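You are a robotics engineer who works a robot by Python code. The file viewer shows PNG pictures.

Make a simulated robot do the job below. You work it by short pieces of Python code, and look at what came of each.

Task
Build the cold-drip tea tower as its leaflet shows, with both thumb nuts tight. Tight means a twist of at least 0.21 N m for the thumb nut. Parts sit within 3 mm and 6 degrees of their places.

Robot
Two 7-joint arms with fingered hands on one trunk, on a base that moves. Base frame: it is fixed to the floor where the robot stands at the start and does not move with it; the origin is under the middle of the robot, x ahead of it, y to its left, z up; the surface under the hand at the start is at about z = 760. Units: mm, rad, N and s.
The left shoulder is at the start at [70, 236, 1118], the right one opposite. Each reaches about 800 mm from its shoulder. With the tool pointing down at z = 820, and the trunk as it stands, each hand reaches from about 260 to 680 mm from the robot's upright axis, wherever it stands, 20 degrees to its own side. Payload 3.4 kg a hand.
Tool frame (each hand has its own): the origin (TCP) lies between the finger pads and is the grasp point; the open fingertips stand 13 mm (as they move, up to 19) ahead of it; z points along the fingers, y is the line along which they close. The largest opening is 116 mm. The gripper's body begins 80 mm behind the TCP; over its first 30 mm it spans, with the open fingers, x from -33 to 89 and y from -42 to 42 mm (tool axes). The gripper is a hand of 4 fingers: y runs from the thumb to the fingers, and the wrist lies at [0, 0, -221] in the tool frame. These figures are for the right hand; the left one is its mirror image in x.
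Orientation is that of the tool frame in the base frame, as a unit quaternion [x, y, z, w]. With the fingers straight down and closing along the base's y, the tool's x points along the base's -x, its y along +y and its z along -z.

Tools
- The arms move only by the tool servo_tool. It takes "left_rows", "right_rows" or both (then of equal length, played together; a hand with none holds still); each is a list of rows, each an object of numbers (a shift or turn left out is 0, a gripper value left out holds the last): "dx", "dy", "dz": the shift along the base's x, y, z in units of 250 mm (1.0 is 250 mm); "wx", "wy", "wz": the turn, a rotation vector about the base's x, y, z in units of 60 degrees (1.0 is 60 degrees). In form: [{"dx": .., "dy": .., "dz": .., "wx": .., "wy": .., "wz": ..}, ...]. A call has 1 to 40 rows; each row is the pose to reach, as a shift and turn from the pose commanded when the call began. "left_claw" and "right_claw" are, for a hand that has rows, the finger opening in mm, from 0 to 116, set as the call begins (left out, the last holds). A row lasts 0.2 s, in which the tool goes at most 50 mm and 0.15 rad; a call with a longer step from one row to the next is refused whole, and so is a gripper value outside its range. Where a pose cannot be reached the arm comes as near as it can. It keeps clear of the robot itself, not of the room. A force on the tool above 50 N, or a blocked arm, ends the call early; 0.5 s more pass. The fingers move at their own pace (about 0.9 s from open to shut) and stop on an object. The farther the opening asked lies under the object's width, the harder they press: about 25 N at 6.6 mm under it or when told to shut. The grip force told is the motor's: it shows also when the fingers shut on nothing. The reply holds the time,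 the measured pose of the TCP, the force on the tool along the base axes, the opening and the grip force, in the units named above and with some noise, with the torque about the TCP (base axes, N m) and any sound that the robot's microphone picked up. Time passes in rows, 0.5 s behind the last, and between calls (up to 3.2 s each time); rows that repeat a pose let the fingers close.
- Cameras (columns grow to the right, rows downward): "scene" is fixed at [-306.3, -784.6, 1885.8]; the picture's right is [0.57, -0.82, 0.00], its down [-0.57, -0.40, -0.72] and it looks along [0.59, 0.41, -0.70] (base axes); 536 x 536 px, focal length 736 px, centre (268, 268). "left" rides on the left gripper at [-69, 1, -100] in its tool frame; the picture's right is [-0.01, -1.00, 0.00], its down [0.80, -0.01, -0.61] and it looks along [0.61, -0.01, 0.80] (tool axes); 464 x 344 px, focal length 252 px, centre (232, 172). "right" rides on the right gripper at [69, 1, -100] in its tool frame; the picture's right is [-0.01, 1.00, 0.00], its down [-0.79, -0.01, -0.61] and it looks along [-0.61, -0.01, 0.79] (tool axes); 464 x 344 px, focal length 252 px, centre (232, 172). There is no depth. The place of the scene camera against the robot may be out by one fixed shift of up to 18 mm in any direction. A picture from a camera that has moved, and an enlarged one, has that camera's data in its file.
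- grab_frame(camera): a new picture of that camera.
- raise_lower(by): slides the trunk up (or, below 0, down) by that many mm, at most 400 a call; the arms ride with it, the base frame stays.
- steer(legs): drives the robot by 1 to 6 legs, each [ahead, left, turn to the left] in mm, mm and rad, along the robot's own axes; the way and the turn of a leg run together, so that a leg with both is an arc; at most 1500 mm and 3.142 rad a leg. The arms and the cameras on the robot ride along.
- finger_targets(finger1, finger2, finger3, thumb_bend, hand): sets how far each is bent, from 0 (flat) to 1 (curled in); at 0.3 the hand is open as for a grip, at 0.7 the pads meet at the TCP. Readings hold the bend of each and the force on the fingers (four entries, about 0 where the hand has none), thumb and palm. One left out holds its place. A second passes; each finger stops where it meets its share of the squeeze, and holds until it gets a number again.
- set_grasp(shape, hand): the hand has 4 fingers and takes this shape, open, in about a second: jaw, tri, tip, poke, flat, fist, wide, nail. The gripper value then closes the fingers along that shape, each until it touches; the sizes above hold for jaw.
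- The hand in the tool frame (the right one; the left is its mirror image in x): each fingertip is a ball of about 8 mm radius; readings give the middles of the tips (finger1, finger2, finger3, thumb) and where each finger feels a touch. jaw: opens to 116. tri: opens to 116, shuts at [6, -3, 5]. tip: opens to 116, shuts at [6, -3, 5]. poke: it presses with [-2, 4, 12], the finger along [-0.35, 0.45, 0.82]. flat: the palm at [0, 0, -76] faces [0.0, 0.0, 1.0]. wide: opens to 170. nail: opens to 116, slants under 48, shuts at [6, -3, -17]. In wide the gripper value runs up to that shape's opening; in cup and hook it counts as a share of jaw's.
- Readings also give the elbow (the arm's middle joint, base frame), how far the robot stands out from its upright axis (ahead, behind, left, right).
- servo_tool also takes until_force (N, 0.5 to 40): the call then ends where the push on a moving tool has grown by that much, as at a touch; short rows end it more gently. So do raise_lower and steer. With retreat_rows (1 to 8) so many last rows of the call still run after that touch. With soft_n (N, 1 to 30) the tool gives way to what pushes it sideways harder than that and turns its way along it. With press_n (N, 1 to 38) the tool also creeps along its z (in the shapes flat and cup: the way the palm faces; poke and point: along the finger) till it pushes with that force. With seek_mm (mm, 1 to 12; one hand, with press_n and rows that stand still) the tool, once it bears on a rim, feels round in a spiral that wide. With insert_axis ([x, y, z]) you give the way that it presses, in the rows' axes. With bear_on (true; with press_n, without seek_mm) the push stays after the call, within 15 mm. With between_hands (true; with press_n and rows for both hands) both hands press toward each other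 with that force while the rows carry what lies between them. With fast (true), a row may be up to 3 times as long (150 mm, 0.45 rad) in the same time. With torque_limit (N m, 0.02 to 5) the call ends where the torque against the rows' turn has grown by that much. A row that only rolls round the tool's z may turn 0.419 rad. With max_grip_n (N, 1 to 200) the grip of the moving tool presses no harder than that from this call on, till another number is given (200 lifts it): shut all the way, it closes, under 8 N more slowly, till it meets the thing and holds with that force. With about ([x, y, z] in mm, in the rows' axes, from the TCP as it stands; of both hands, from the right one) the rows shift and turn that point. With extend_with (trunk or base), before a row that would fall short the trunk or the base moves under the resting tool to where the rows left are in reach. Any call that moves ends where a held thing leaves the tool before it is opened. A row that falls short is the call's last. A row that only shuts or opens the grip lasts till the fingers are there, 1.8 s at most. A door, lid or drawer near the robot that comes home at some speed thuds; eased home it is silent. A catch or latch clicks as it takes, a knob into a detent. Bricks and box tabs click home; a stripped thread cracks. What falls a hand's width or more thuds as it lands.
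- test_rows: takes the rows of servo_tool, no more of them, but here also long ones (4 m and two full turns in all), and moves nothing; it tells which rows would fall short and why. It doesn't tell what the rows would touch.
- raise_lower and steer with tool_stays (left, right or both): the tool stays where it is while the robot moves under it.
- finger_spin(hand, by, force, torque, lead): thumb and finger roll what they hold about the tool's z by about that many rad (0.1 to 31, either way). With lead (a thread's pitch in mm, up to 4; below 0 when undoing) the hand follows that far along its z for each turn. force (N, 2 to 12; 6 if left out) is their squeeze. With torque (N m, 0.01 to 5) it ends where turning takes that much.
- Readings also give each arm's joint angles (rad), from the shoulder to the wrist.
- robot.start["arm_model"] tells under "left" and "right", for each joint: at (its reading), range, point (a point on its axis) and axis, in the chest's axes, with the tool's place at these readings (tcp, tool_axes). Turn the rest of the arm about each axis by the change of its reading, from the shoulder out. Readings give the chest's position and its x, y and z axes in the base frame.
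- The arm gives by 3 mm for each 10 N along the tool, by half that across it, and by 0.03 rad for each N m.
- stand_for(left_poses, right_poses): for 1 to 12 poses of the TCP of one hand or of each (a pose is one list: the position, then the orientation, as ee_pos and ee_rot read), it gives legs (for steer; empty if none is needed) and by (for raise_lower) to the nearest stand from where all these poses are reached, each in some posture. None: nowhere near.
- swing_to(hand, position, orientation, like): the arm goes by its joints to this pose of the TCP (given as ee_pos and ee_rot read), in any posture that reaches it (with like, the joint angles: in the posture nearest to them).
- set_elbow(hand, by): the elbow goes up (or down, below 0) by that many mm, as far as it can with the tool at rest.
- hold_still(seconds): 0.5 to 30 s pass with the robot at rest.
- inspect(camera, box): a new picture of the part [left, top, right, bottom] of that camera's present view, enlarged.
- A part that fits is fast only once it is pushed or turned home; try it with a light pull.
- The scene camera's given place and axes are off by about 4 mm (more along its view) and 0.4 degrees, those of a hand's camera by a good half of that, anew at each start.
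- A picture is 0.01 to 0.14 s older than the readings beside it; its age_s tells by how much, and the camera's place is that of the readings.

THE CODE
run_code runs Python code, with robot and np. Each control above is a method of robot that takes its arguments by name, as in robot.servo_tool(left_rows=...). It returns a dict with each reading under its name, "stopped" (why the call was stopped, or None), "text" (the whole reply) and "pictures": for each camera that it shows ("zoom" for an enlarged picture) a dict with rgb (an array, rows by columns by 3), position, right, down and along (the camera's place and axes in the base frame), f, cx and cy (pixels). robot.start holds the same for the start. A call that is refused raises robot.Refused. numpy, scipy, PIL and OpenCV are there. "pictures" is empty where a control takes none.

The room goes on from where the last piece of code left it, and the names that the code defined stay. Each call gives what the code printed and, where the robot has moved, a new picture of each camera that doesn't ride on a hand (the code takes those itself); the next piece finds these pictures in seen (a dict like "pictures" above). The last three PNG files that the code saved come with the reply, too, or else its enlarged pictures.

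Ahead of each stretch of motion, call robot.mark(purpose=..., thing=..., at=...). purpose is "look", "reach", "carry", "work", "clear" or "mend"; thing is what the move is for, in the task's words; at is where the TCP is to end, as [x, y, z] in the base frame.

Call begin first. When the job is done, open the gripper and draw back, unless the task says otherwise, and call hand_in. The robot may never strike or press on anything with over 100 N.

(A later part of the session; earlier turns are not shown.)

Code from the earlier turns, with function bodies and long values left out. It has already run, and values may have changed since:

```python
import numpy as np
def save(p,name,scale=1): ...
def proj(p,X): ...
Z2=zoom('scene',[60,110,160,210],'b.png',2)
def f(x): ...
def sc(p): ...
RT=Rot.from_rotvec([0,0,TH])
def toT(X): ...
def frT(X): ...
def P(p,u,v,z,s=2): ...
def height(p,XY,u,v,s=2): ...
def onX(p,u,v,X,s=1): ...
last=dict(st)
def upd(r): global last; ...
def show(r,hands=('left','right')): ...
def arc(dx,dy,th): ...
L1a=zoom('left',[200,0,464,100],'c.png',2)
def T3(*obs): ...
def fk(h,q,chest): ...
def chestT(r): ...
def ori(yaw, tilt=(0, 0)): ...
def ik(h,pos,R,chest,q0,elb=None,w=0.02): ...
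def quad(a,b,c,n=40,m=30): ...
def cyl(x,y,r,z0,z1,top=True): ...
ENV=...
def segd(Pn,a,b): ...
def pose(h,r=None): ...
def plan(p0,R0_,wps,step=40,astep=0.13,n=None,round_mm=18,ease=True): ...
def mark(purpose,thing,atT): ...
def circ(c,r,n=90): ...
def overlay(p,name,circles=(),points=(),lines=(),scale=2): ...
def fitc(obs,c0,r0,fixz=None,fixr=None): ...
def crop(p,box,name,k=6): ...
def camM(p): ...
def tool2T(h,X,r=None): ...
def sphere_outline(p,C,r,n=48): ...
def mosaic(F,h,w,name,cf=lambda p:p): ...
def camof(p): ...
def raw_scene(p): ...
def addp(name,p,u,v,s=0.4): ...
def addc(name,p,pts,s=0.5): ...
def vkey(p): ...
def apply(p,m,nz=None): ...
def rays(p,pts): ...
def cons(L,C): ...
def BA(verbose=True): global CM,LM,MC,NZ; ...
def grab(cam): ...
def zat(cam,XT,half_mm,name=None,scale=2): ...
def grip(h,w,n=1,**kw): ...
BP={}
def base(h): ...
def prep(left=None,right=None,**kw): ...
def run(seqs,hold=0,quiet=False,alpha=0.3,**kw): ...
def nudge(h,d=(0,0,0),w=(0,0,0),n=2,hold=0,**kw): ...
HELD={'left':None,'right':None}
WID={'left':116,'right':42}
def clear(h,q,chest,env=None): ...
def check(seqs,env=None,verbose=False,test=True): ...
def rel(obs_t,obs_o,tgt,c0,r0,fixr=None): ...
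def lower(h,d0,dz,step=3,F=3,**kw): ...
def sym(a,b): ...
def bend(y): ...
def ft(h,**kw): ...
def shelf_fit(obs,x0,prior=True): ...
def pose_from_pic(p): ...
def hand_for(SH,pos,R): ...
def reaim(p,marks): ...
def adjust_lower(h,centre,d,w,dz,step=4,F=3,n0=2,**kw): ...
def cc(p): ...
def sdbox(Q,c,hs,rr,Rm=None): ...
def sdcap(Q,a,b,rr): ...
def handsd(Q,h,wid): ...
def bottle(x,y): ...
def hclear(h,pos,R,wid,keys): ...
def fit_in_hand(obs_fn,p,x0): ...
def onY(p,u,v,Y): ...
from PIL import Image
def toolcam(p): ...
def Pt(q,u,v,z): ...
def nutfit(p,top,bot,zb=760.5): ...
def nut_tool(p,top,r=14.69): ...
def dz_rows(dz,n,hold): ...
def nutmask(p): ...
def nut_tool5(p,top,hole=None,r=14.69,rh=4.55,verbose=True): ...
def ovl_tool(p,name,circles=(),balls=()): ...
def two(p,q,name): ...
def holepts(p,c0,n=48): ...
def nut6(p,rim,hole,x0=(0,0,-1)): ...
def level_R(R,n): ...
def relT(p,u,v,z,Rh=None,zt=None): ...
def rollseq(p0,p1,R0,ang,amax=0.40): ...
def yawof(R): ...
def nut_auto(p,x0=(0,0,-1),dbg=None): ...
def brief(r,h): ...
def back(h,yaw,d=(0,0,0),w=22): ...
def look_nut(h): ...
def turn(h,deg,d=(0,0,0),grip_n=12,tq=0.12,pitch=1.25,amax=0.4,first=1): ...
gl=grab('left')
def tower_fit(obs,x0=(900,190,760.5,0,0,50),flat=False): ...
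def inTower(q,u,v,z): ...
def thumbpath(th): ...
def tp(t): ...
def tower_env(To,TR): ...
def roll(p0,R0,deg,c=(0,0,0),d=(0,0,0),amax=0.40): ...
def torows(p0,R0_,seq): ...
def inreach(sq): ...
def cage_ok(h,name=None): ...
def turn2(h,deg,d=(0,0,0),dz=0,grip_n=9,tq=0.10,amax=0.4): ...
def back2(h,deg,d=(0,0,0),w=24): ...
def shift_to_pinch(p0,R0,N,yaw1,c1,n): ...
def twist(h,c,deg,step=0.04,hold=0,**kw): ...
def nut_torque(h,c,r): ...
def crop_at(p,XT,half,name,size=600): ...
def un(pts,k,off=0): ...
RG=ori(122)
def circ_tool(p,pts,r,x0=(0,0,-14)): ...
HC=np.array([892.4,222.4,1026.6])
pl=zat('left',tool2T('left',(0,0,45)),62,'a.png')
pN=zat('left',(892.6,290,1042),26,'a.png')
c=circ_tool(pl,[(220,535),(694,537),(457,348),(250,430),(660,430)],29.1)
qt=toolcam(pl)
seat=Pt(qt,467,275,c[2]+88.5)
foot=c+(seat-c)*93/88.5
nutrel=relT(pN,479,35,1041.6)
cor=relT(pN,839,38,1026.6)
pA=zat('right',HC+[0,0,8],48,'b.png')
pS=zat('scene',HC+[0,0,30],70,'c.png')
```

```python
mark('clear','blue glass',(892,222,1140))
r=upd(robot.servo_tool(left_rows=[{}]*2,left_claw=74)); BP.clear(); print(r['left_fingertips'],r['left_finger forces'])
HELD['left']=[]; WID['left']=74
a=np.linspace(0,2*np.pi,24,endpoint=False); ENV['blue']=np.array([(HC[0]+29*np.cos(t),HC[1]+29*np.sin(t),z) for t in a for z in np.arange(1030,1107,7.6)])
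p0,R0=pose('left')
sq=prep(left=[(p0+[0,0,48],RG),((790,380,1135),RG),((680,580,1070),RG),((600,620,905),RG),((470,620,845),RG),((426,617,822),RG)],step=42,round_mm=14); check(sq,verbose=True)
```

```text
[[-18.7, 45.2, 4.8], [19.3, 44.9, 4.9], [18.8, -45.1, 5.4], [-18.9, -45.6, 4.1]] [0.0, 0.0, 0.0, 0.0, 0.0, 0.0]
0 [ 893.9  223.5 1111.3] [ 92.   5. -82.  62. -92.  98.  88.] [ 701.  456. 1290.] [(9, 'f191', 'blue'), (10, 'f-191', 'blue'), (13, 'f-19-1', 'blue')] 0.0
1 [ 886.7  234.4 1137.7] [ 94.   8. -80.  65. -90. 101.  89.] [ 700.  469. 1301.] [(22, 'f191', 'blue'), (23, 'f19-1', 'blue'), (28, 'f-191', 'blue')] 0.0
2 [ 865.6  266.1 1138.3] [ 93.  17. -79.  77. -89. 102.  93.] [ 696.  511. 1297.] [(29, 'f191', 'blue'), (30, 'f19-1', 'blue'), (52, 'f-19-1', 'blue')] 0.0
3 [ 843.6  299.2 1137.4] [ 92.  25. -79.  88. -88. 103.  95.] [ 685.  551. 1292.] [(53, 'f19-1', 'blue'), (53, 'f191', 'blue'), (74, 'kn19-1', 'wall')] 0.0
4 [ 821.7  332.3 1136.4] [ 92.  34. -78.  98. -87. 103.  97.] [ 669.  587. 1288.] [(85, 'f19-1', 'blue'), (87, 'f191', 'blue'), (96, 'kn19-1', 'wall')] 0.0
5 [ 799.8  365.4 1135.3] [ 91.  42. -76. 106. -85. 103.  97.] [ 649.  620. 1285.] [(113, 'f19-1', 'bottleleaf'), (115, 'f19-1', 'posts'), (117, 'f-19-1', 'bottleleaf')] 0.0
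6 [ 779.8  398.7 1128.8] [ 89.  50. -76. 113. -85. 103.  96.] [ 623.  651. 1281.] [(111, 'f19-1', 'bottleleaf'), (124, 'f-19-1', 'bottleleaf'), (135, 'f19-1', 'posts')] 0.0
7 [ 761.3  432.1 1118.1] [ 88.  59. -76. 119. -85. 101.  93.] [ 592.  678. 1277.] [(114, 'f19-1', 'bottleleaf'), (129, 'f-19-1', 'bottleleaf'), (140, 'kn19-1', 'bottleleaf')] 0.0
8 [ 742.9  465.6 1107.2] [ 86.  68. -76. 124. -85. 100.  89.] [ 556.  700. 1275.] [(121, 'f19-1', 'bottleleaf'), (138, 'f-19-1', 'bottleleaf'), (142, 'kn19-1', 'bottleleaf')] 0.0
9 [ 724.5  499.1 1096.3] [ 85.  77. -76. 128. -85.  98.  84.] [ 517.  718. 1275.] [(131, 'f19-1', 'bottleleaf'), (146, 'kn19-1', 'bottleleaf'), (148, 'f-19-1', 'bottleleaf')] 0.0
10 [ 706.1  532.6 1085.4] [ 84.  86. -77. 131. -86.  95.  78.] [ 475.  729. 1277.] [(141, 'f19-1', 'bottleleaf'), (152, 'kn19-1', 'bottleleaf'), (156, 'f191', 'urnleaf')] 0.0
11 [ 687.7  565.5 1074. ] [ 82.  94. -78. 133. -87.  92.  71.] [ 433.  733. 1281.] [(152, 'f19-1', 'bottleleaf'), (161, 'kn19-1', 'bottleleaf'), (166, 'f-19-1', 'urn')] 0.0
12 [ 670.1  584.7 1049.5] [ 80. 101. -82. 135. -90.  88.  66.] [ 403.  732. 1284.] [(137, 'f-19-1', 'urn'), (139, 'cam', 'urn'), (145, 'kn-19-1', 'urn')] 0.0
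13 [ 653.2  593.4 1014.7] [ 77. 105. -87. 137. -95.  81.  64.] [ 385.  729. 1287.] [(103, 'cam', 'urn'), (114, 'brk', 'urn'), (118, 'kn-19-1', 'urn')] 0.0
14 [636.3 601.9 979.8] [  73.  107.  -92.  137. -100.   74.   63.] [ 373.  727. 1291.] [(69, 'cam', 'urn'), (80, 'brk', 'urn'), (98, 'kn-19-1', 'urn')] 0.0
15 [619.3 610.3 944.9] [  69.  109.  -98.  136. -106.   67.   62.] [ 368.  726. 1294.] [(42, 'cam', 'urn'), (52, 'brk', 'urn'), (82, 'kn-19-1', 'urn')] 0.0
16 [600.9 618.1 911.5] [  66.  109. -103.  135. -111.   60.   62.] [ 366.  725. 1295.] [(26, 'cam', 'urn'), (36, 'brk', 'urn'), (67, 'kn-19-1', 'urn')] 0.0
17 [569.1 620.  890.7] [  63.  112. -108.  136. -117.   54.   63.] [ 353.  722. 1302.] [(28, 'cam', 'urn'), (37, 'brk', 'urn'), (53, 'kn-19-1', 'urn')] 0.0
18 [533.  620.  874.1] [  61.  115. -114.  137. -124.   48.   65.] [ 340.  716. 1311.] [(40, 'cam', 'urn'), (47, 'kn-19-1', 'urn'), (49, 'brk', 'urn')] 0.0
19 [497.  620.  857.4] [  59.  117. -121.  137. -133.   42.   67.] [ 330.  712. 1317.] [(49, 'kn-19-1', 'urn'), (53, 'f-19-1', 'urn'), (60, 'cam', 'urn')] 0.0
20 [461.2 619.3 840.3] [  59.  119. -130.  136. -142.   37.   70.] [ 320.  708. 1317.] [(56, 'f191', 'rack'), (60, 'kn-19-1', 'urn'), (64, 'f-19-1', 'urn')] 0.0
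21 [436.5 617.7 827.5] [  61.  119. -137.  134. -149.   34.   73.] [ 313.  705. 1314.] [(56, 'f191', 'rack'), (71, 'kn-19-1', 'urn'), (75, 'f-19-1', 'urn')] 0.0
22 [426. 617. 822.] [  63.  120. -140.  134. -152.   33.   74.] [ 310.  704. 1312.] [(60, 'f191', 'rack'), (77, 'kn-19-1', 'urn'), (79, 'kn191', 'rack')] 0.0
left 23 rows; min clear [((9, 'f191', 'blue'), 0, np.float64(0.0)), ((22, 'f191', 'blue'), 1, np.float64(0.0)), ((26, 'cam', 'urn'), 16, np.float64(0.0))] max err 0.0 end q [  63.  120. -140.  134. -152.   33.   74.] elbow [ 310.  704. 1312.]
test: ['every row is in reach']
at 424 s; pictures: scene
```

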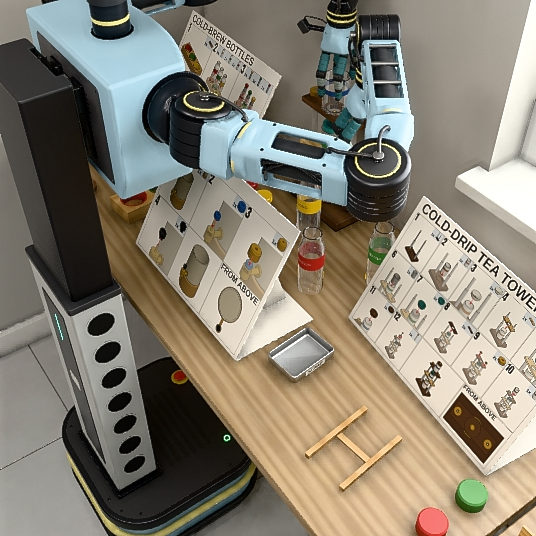

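```python
wp=[(p0+[0,0,50],RG),((790,380,1140),RG),((690,560,1070),RG),((615,590,905),RG),((480,598,850),RG),((426,617,822),RG)]
sq2=prep(left=wp+[((426,617,772),RG)],step=42,round_mm=14); check(sq2)
sq=prep(left=wp,step=42,round_mm=14); check(sq)
mark('reach','brown lid',(426,617,775))
assert inreach(sq) and inreach(sq2); r=run(sq)
pl=zat('left',(426,617,770),50,'a.png'); pS=zat('scene',(892,222,1060),80,'b.png'); gl=grab('left'); save(gl,'c.png',2)
```

```text
left 24 rows; min clear [((9, 'f191', 'blue'), 0, np.float64(0.0)), ((23, 'f191', 'blue'), 1, np.float64(0.0)), ((30, 'f191', 'blue'), 2, np.float64(0.0))] max err 4.6 end q [  63.  103. -147.  124. -164.   29.   97.] elbow [ 374.  728. 1275.]
test: ['left hand would fall short: row 24 (row 24: joint 3, 5 at its end (1 is at the shoulder); short by 7.0 mm and 0.0 rad; another posture of the arm reaches the last pose; with extend_with the robot looks for a place from which the rows are in reach)']
left 23 rows; min clear [((9, 'f191', 'blue'), 0, np.float64(0.0)), ((23, 'f191', 'blue'), 1, np.float64(0.0)), ((30, 'f191', 'blue'), 2, np.float64(0.0))] max err 0.0 end q [  56.  116. -136.  134. -155.   31.   81.] elbow [ 329.  712. 1317.]
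test: ['every row is in reach']
left hand would fall short: row 24 (row 24: joint 3, 5 at its end (1 is at the shoulder); short by 7.0 mm and 0.0 rad; another posture of the arm reaches the last pose; with extend_with the robot looks for a place from which the rows are in reach)
left fingertips at the last pose, as now bent (base frame): [[565.0, 440.0, 766.0], [573.0, 403.0, 766.0], [661.0, 421.0, 766.0], [653.0, 458.0, 767.0]]
Traceback (most recent call last):
  File "code191", line 5, in <module>
    assert inreach(sq) and inreach(sq2); r=run(sq)
           ^^^^^^^^^^^^^^^^^^^^^^^^^^^^
AssertionError
at 424 s; pictures: scene
```

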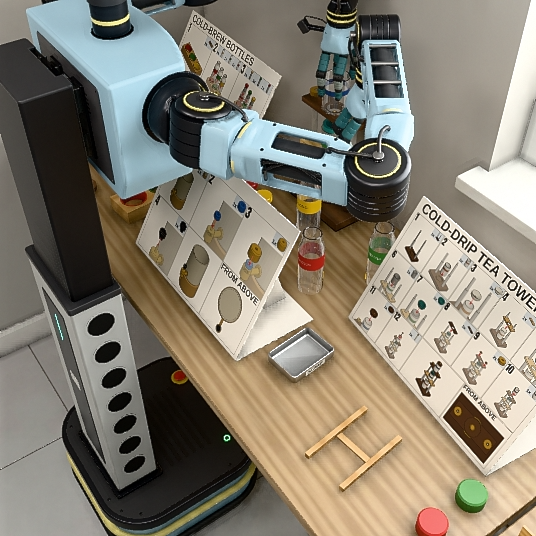

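```python
def try_lid(dx,dz,dy=0):
    o=np.array([dx,dy,-dz]); wp_=[(p0+[0,0,50],RG),((790,380,1140),RG),((690,560,1070),RG),(np.array([600,590,905])+o,RG),(np.array([480,598,850])+o,RG),(np.array([426,617,822])+o,RG),(np.array([426,617,768])+o,RG)]
    s=prep(left=wp_,step=42,round_mm=14); print('--- back',dx,'trunk',dz,'side',dy); check(s)
for a in ((40,0),(70,0),(100,0),(0,-60),(0,80)): try_lid(*a)
print(robot.stand_for(left_poses=[[*frT(np.array([426,617,770.])),*(RT*RG).as_quat()],[*frT(np.array([892,222,1140.])),*(RT*RG).as_quat()]])['text'])
```

```text
--- back 40 trunk 0 side 0
left 23 rows; min clear [((9, 'f191', 'blue'), 0, np.float64(0.0)), ((24, 'f191', 'blue'), 1, np.float64(0.0)), ((31, 'f191', 'blue'), 2, np.float64(0.0))] max err 0.0 end q [  56.   97. -136.  122. -159.   30.   99.] elbow [ 405.  732. 1265.]
test: ['every row is in reach']
--- back 70 trunk 0 side 0
left 23 rows; min clear [((9, 'f191', 'blue'), 0, np.float64(0.0)), ((24, 'f191', 'blue'), 1, np.float64(0.0)), ((31, 'f191', 'blue'), 2, np.float64(0.0))] max err 0.0 end q [  51.   94. -126.  121. -151.   32.   94.] elbow [ 418.  732. 1261.]
test: ['every row is in reach']
--- back 100 trunk 0 side 0
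left 23 rows; min clear [((9, 'f191', 'blue'), 0, np.float64(0.0)), ((24, 'f191', 'blue'), 1, np.float64(0.0)), ((30, 'kn191', 'rack'), 22, np.float64(0.0))] max err 0.0 end q [  49.   92. -119.  119. -143.   34.   88.] elbow [ 429.  732. 1255.]
test: ['every row is in reach']
--- back 0 trunk -60 side 0
left 23 rows; min clear [((9, 'f191', 'blue'), 0, np.float64(0.0)), ((23, 'f191', 'blue'), 1, np.float64(0.0)), ((30, 'f191', 'blue'), 2, np.float64(0.0))] max err 22.8 end q [  36.  112. -120.  135. -164.   28.   97.] elbow [ 368.  721. 1330.]
test: ['left hand would fall short: row 16, 17, 18, 19, 20, 21, 22 (row 16: joint 4 at its end (1 is at the shoulder); short by 10.0 mm and 0.0 rad; another posture of the arm reaches the last pose; with extend_with the robot looks for a place from which the rows are in reach)']
--- back 0 trunk 80 side 0
left 26 rows; min clear [((9, 'f191', 'blue'), 0, np.float64(0.0)), ((12, 'f191', 'rack'), 19, np.float64(0.0)), ((14, 'f191', 'rack'), 18, np.float64(0.0))] max err 7.0 end q [ -55.   69.  -25.  105. -162.   28.   87.] elbow [ 351.  708. 1191.]
test: ['left hand would fall short: row 23, 24, 25, 26 (row 23: joint 3, 5 at its end (1 is at the shoulder); short by 11.0 mm and 0.0 rad; another posture of the arm reaches the last pose; with extend_with the robot looks for a place from which the rows are in reach)']
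legs: [[0.0, 0.0, -0.262]]
by: 0.0
at 424 s; pictures: scene
```

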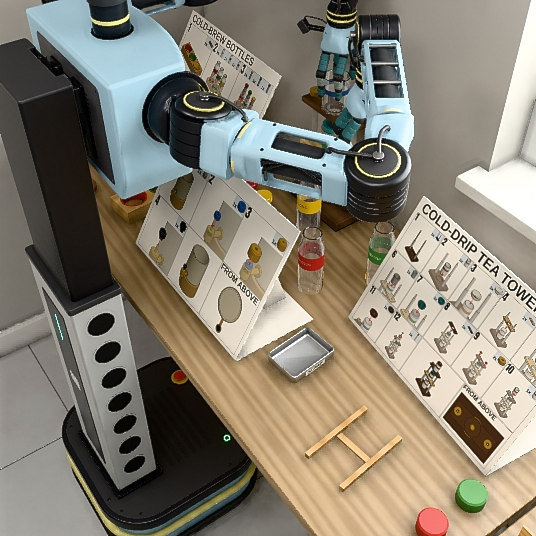

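```python
mark('clear','blue glass',(892,222,1142))
sq=prep(left=[(p0+[0,0,50],RG)],step=25); r=run(sq,quiet=True); print(pose('left')[0],r['stopped'])
mark('reach','brown lid',(426,617,775))
r=upd(robot.steer(legs=[[-60,0,0]])); BP.clear(); show(r,())
p0,R0=pose('left')
wp=[((740,390,1135),RG),((630,560,1060),RG),((545,590,910),RG),((455,605,850),RG),((426,617,822),RG)]
sq2=prep(left=wp+[((426,617,768),RG)],step=42,round_mm=14); sq=prep(left=wp,step=42,round_mm=14); check(sq)
assert inreach(sq) and inreach(sq2); r=run(sq)
pl=zat('left',(426,617,770),50,'a.png'); pS=zat('scene',(892,222,1060),80,'b.png'); gl=grab('left'); save(gl,'c.png',2)
```

```text
[ 892.9  223.6 1142.5] None
t 427.3 stopped None
robot T [290.7 223.3] hd 0.23 chest [ 296.   220.6 1277.1]
left 20 rows; min clear [((21, 'f19-1', 'blue'), 0, np.float64(0.0)), ((42, 'f19-1', 'blue'), 1, np.float64(0.0)), ((52, 'f191', 'rack'), 17, np.float64(0.0))] max err 0.0 end q [  56.  109. -126.  132. -142.   37.   78.] elbow [ 300.  722. 1301.]
test: ['every row is in reach']
t 432.5 stopped None
left T [424.  617.9 820.4] yaw 121.8 tilt(mrad) [ 1.9 -0.6] F [-0.4 -0.8  0. ] Tq(Nmm) [-11.8 -25.7  10. ] w 73.8 gf 0.1
   elbow [ 306.6  724.3 1301.3] q(deg) [  51.3  107.5 -121.9  131.7 -143.7   35.7   81.2] ff [0.0, 0.0, 0.0, 0.0, 0.1, 0.1]
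robot T [290.7 223.3] hd 0.23 chest [ 293.2  223.6 1276.7]
  >> left joints allow a turn about the tool's z of: [5.061, -1.92]
at 433 s; pictures: scene, a.png, b.png, c.png
```

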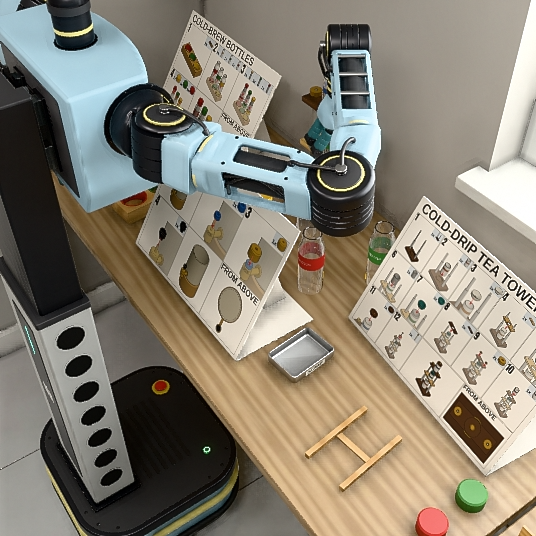

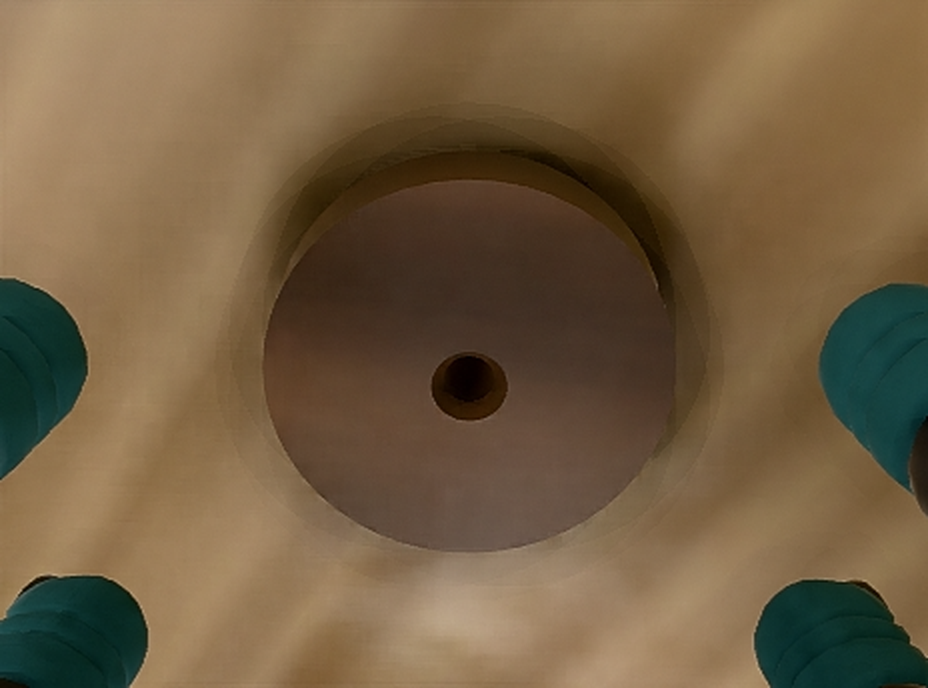

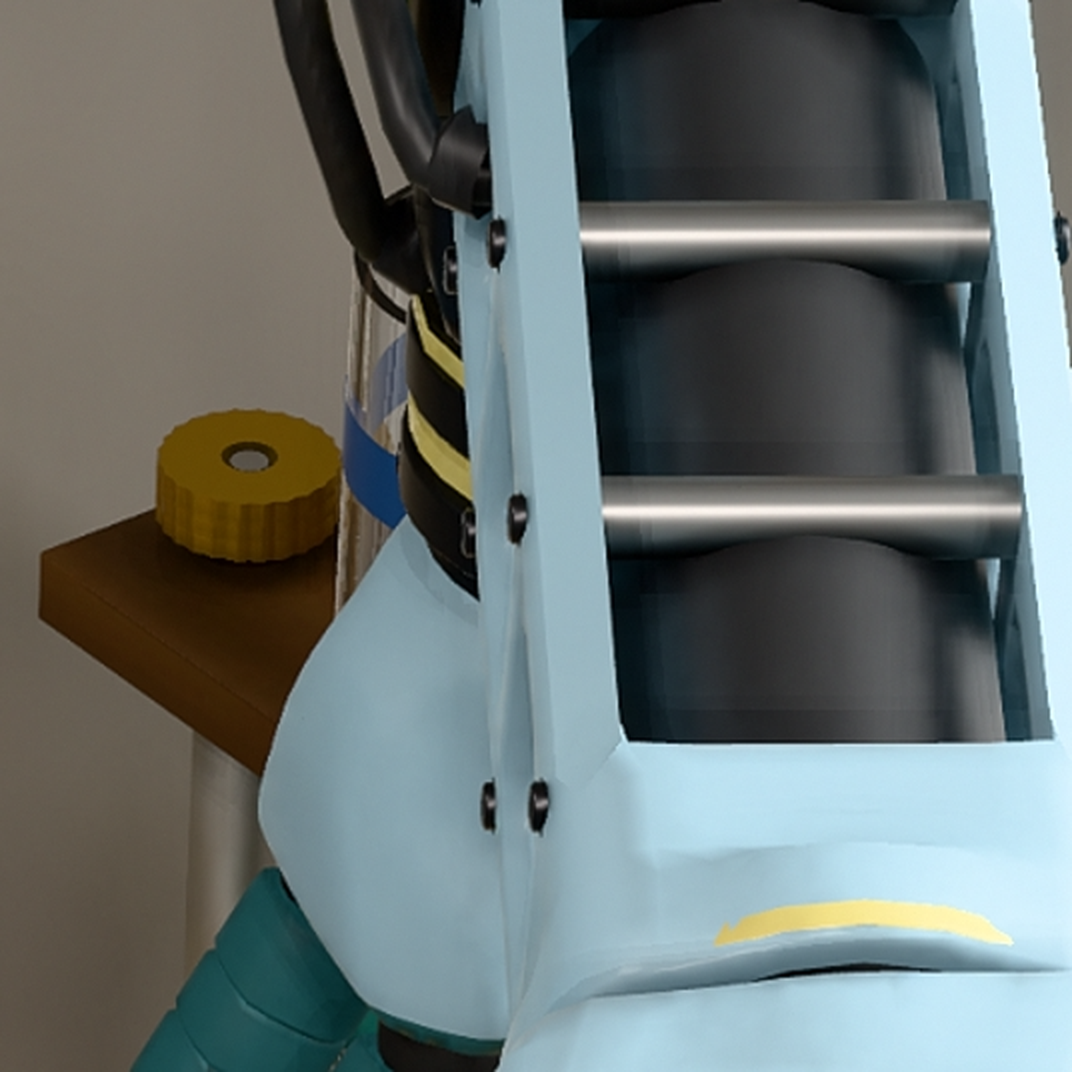

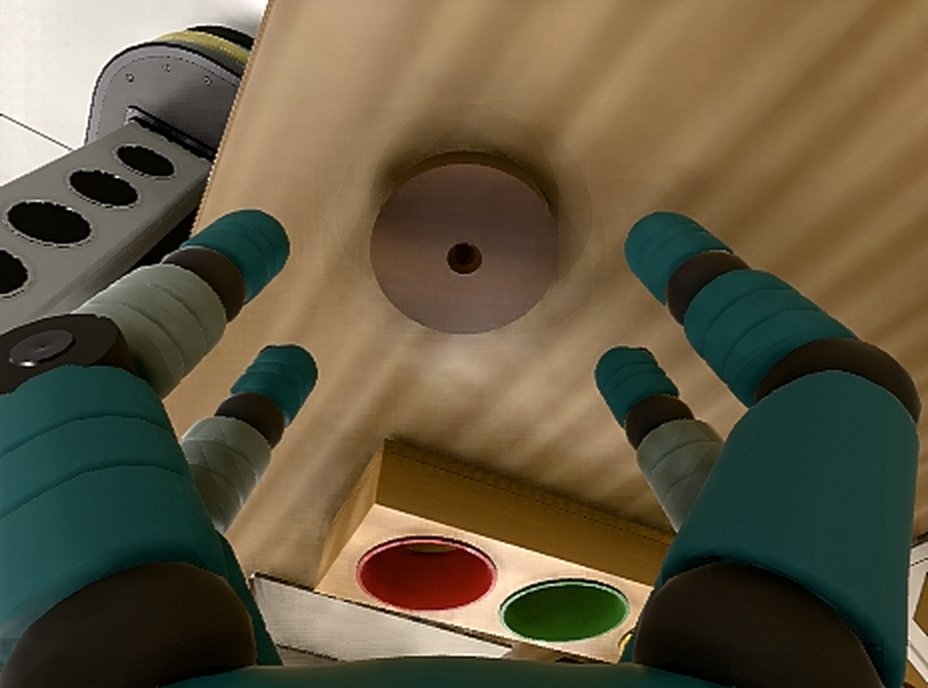

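```python
ql=cc(pl); ptsL=[(263,365),(677,365),(469,179),(469,552)]
for z in (774,777,780): lb=fitc([(ql,ptsL)],(426,617,z),29,fixz=z)
lb=fitc([(ql,ptsL)],(426,617,777),29.1,fixr=29.1)
def seen_in(XT):
    vis=[]
    for k,v in list(globals().items()):
        if isinstance(v,dict) and 'rgb' in v and 'f' in v and 'position' in v and not k.startswith('q'):
            try: q=cc(v)
            except Exception as e: continue
            X=frT(np.array(XT,float)); dd=(X-q['position'])@q['along']; uv=proj(q,X); Hh,Ww=v['rgb'].shape[:2]
            if dd>0 and 15<uv[0]<Ww-15 and 15<uv[1]<Hh-15: vis.append((round(float(q['f']/dd),2),k))
    return sorted(vis)[::-1]
print(seen_in((426,617,775))[:10])
a,ka=crop_at(Z2,(426,617,772),90,'Z2',720); b,kb=crop_at(L1a,(426,617,772),60,'L1a',720)
Image.fromarray(np.hstack([a,b])).save('a.png')
```

```text
circle [428.85, 613.66, 774.0, 29.65] rms 0.04
circle [428.0, 614.98, 777.0, 29.03] rms 0.04
circle [427.15, 616.3, 780.0, 28.41] rms 0.04
circle [428.1, 614.83, 776.65, 29.1] rms 0.04
[(3.54, 'pl'), (2.16, 'Z2'), (1.62, 'gl'), (1.08, 'Zb2'), (1.08, 'Zb'), (0.95, 'L1b'), (0.44, 'R17'), (0.43, 'R37'), (0.42, 'R16'), (0.41, 'R41')]
Z2 36 321 4.0
L1a -203 185 6.0
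at 433 s; pictures: a.png
```

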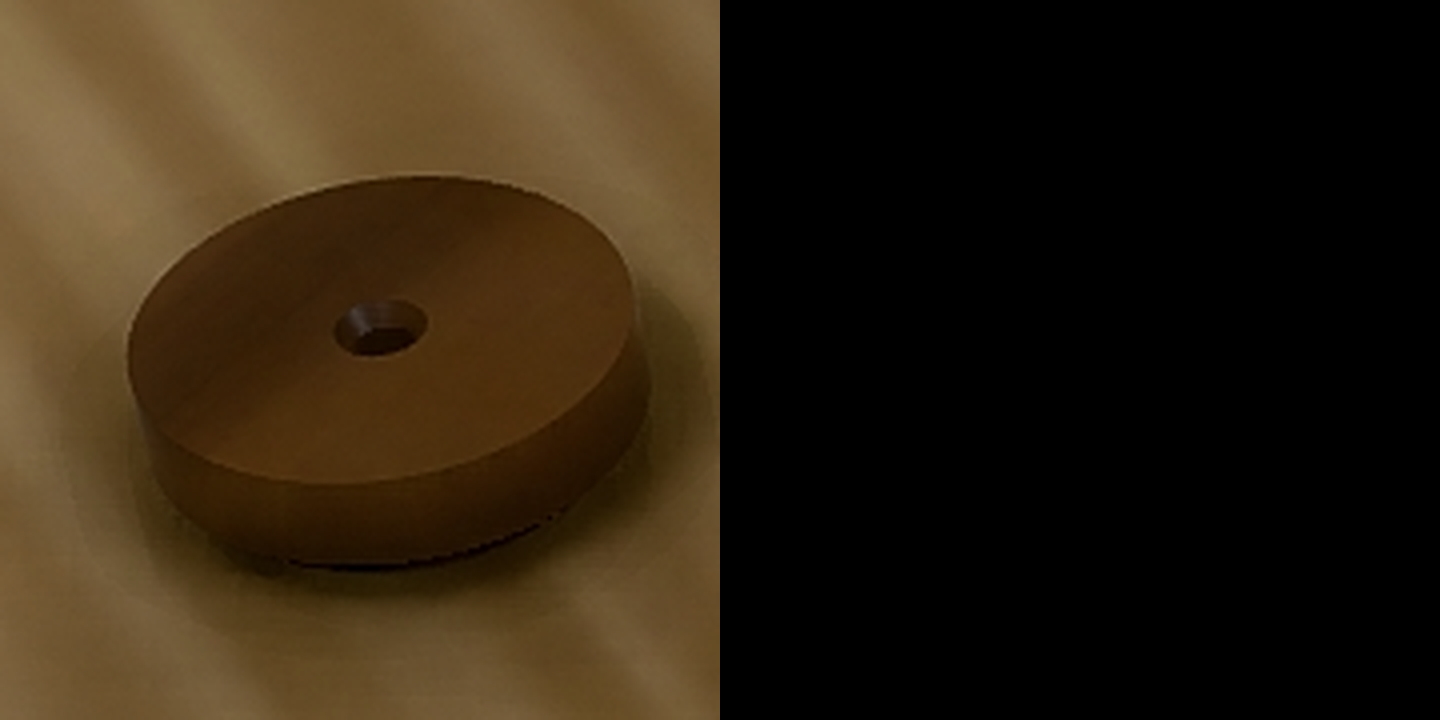

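```python
lb=fitc([(ql,ptsL),(cc(Z2),un([(127,355),(635,305),(425,176),(335,484)],ka))],(426,617,777),29.1)
g=np.array([427.9,615.0,776.3])
sq=prep(left=[(g+[0,0,20],RG),(g,RG)],step=14,round_mm=4); assert inreach(sq)
r=run(sq,left_claw=62)
pl=zat('left',(428,615,773),46,'a.png')
```

```text
circle [428.28, 614.94, 776.94, 29.03] rms 0.16
t 434.2 stopped None
left T [427.8 615.3 776.9] yaw 121.8 tilt(mrad) [ 1.9 -0.6] F [-0.4 -1.3  1.6] Tq(Nmm) [  1.1 -31.6  10. ] w 61.7 gf 0.0
   elbow [ 345.2  731.1 1268.7] q(deg) [  52.4   96.3 -127.6  123.2 -151.4   32.4   93.1] ff [0.0, 0.1, 0.0, 0.0, 0.0, 0.1]
robot T [290.7 223.3] hd 0.23 chest [ 293.4  223.7 1276.7]
  >> left joints allow a turn about the tool's z of: [4.712, -1.396]
at 434 s; pictures: scene, a.png
```

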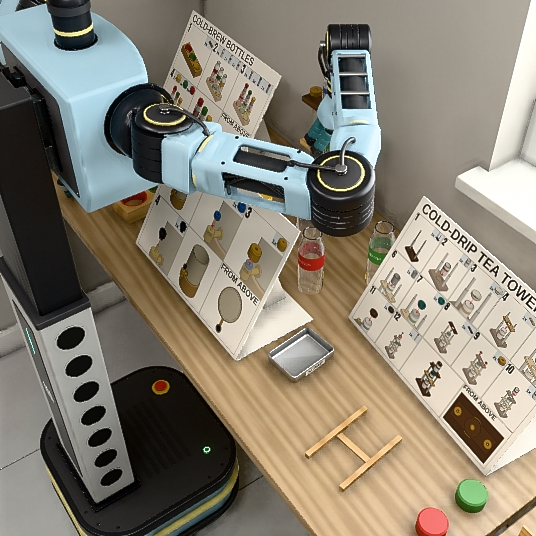

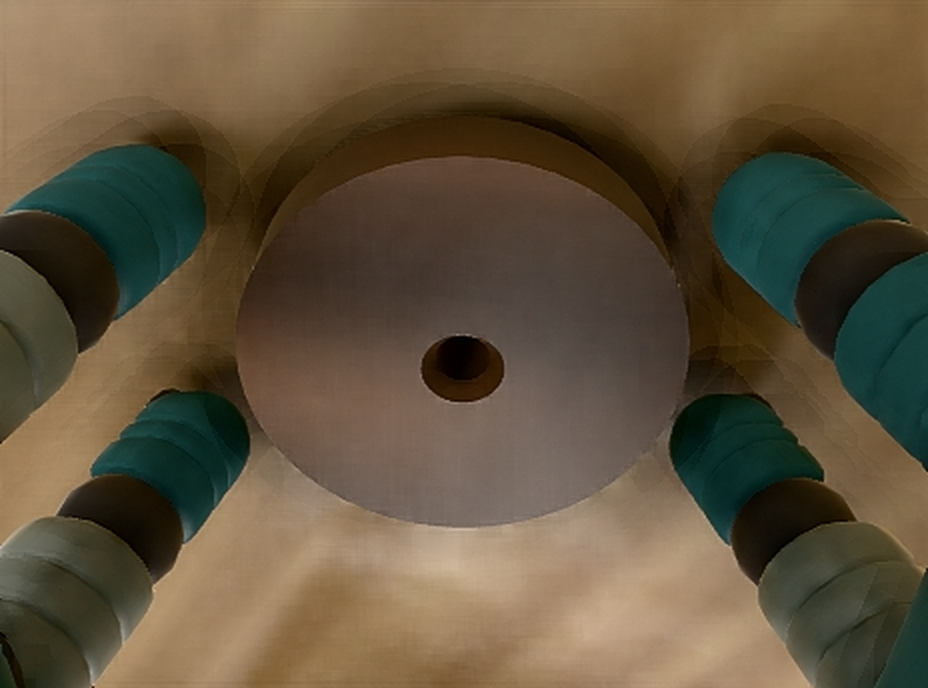

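```python
c=circ_tool(pl,[(236,341),(690,341),(463,156),(463,527)],29.05,(0,0,0))
if c[2]>0.6: r=nudge('left',(0,0,-(c[2]+0.3)),n=1)
r=grip('left',0,n=1,max_grip_n=10); print(r.get('left_touch'))
pl=zat('left',(428,615,773),46,'a.png')
```

```text
circle in tool [0.79, -0.65, -0.24] rms 0.03
t 435.9 stopped None
left T [427.6 615.4 776.7] yaw 121.8 tilt(mrad) [ 1.9 -0.6] F [0.9 0.8 0.1] Tq(Nmm) [-19.8  24.6 -40. ] w 39.0 gf 9.6
   elbow [ 345.2  731.1 1268.7] q(deg) [  52.4   96.3 -127.6  123.2 -151.5   32.5   93.2] ff [6.5, 9.5, 6.4, 0.0, 9.5, 0.1]
robot T [290.7 223.3] hd 0.23 chest [ 293.3  223.7 1276.7]
  >> left joints allow a turn about the tool's z of: [4.712, -1.396]
   tips [[-19.5, 24.5, 3.6], [19.3, 28.2, 4.9], [18.7, -24.2, 4.6], [-19.4, -27.9, 3.7]] [0.59, 0.56, 0.59, 0.56]
[[-16.6, 21.8, 3.8], [16.4, 23.6, 5.1], [17.1, -22.9, 4.3], [-16.5, -23.4, 4.0]]
at 436 s; pictures: scene, a.png
```

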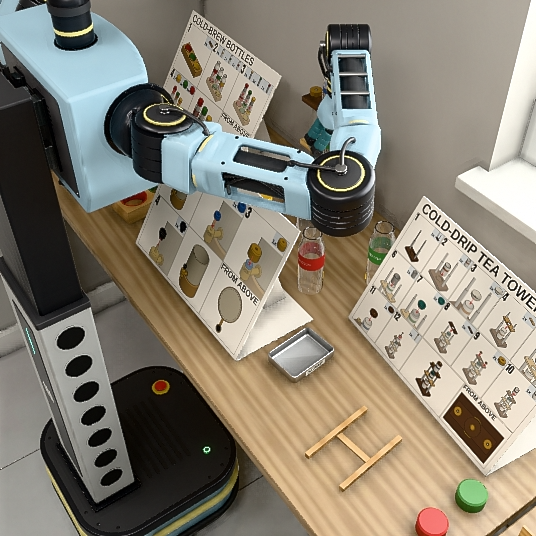

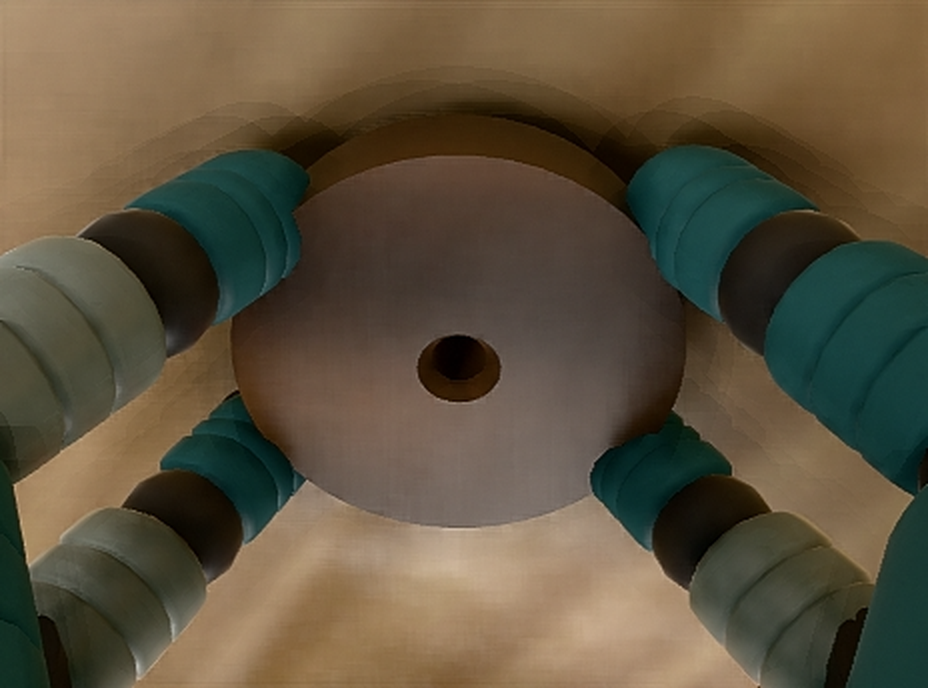

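```python
ND=np.array([918.7,-31.1,879.0])
for yw in (-25,-15,-10,-5,0,10):
    Rn=ori(yw); tp_=ND-Rn.apply([-19,0,0]); res=[]
    for z in np.arange(875,1100,10): res.append(hclear('right',np.array([tp_[0],tp_[1],z]),Rn,30,['wall','sill','towerleaf','gbottle','posts'])[0]+(int(z),))
    print(yw,tp_[:2],sorted(res)[:1],sorted([x for x in res if x[2]!=sorted(res)[0][2]])[:1])
HELD['left']=[((-15,0,8),(15,0,8),14),((0,-15,8),(0,15,8),14)]; WID['left']=40; WID['right']=46
RN_=ori(-12); tN=ND-RN_.apply([-19,0,0]); p0,_=base('left'); BP.pop('right',None)
sq=prep(left=[(p0+[2,-1,45],RG),((470,600,862),RG),((545,590,915),RG),((630,560,1065),RG),((740,390,1148),RG),((832,222.5,1152),RG)],
        right=[((tN[0]-60,tN[1],1115),RN_)],step=42,round_mm=14); check(sq)
```

```text
-25 [901.5 -23.1] [(14.3, 'fing', 'gbottle', 875)] [(28.9, 'fing', 'sill', 965)]
-15 [900.3 -26.2] [(21.3, 'fing', 'sill', 965)] [(23.2, 'fing', 'gbottle', 875)]
-10 [900.  -27.8] [(18.1, 'fing', 'sill', 965)] [(26.0, 'fing', 'gbottle', 875)]
-5 [899.8 -29.4] [(15.6, 'fing', 'sill', 965)] [(28.2, 'fing', 'gbottle', 875)]
0 [899.7 -31.1] [(14.0, 'fing', 'sill', 965)] [(30.6, 'fing', 'gbottle', 875)]
10 [900.  -34.4] [(13.7, 'fing', 'sill', 965)] [(34.2, 'fing', 'gbottle', 875)]
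left 21 rows; min clear [((29, 'held1', 'blue'), 20, np.float64(0.0)), ((32, 'f19-1', 'blue'), 19, np.float64(0.0)), ((40, 'f19-1', 'blue'), 18, np.float64(0.0))] max err 0.0 end q [ 96.   3. -80.  57. -90. 102.  86.] elbow [ 636.  447. 1311.]
right 21 rows; min clear [((89, 'f-19-1', 'towerleaf'), 17, np.float64(0.0)), ((89, 'f-19-1', 'towerleaf'), 18, np.float64(0.0)), ((89, 'f-19-1', 'towerleaf'), 19, np.float64(0.0))] max err 0.0 end q [ 87.  43. -75.  79. -94. 102. 138.] elbow [ 583. -179. 1273.]
test: ['every row is in reach']
at 436 s; pictures: scene
```

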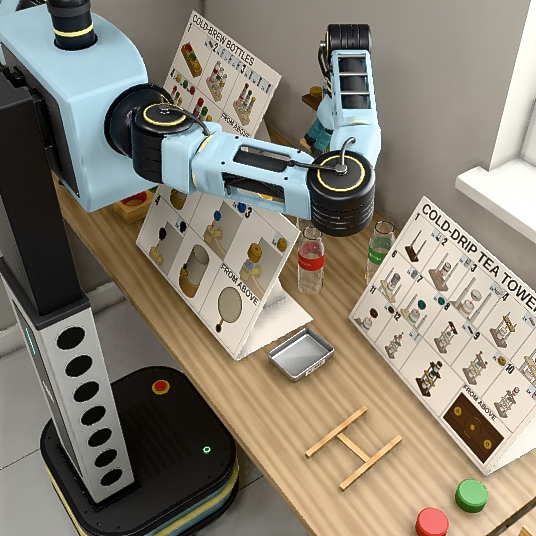

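```python
import inspect as _i
print(ENV.keys() if hasattr(ENV,'keys') else ENV)
print(HELD, WID)
print({k:(len(v) if hasattr(v,'__len__') else v) for k,v in sq.items()} if isinstance(sq,dict) else (type(sq),len(sq)))
show(last)
```

```text
dict_keys(['urnleaf', 'towerleaf', 'bottleleaf', 'wall', 'sill', 'red', 'gbottle', 'yellow', 'infusers', 'posts', 'urn', 'needle', 'fin', 'rack', 'blue'])
{'left': [((-15, 0, 8), (15, 0, 8), 14), ((0, -15, 8), (0, 15, 8), 14)], 'right': []} {'left': 40, 'right': 46}
{'left': 21, 'right': 21}
t 435.9 stopped None
left T [427.6 615.4 776.7] yaw 121.8 tilt(mrad) [ 1.9 -0.6] F [0.9 0.8 0.1] Tq(Nmm) [-19.8  24.6 -40. ] w 39.0 gf 9.6
   elbow [ 345.2  731.1 1268.7] q(deg) [  52.4   96.3 -127.6  123.2 -151.5   32.5   93.2] ff [6.5, 9.5, 6.4, 0.0, 9.5, 0.1]
right T [ 697.9  -22.  1115. ] yaw 70.0 tilt(mrad) [-4.2 -1.4] F [ 0.  -0.3 -0.6] Tq(Nmm) [-35.1   8.3  10. ] w 47.1 gf 0.2
   elbow [ 504.6 -251.7 1270.4] q(deg) [ 83.9  64.7 -71.8 119.8 -85.9 102.3  75.1] ff [0.0, 0.0, 0.1, 0.1, 0.1, 0.0]
robot T [290.7 223.3] hd 0.23 chest [ 293.3  223.7 1276.7]
  >> left joints allow a turn about the tool's z of: [4.712, -1.396]
at 436 s; pictures: none, as the robot has not moved
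```

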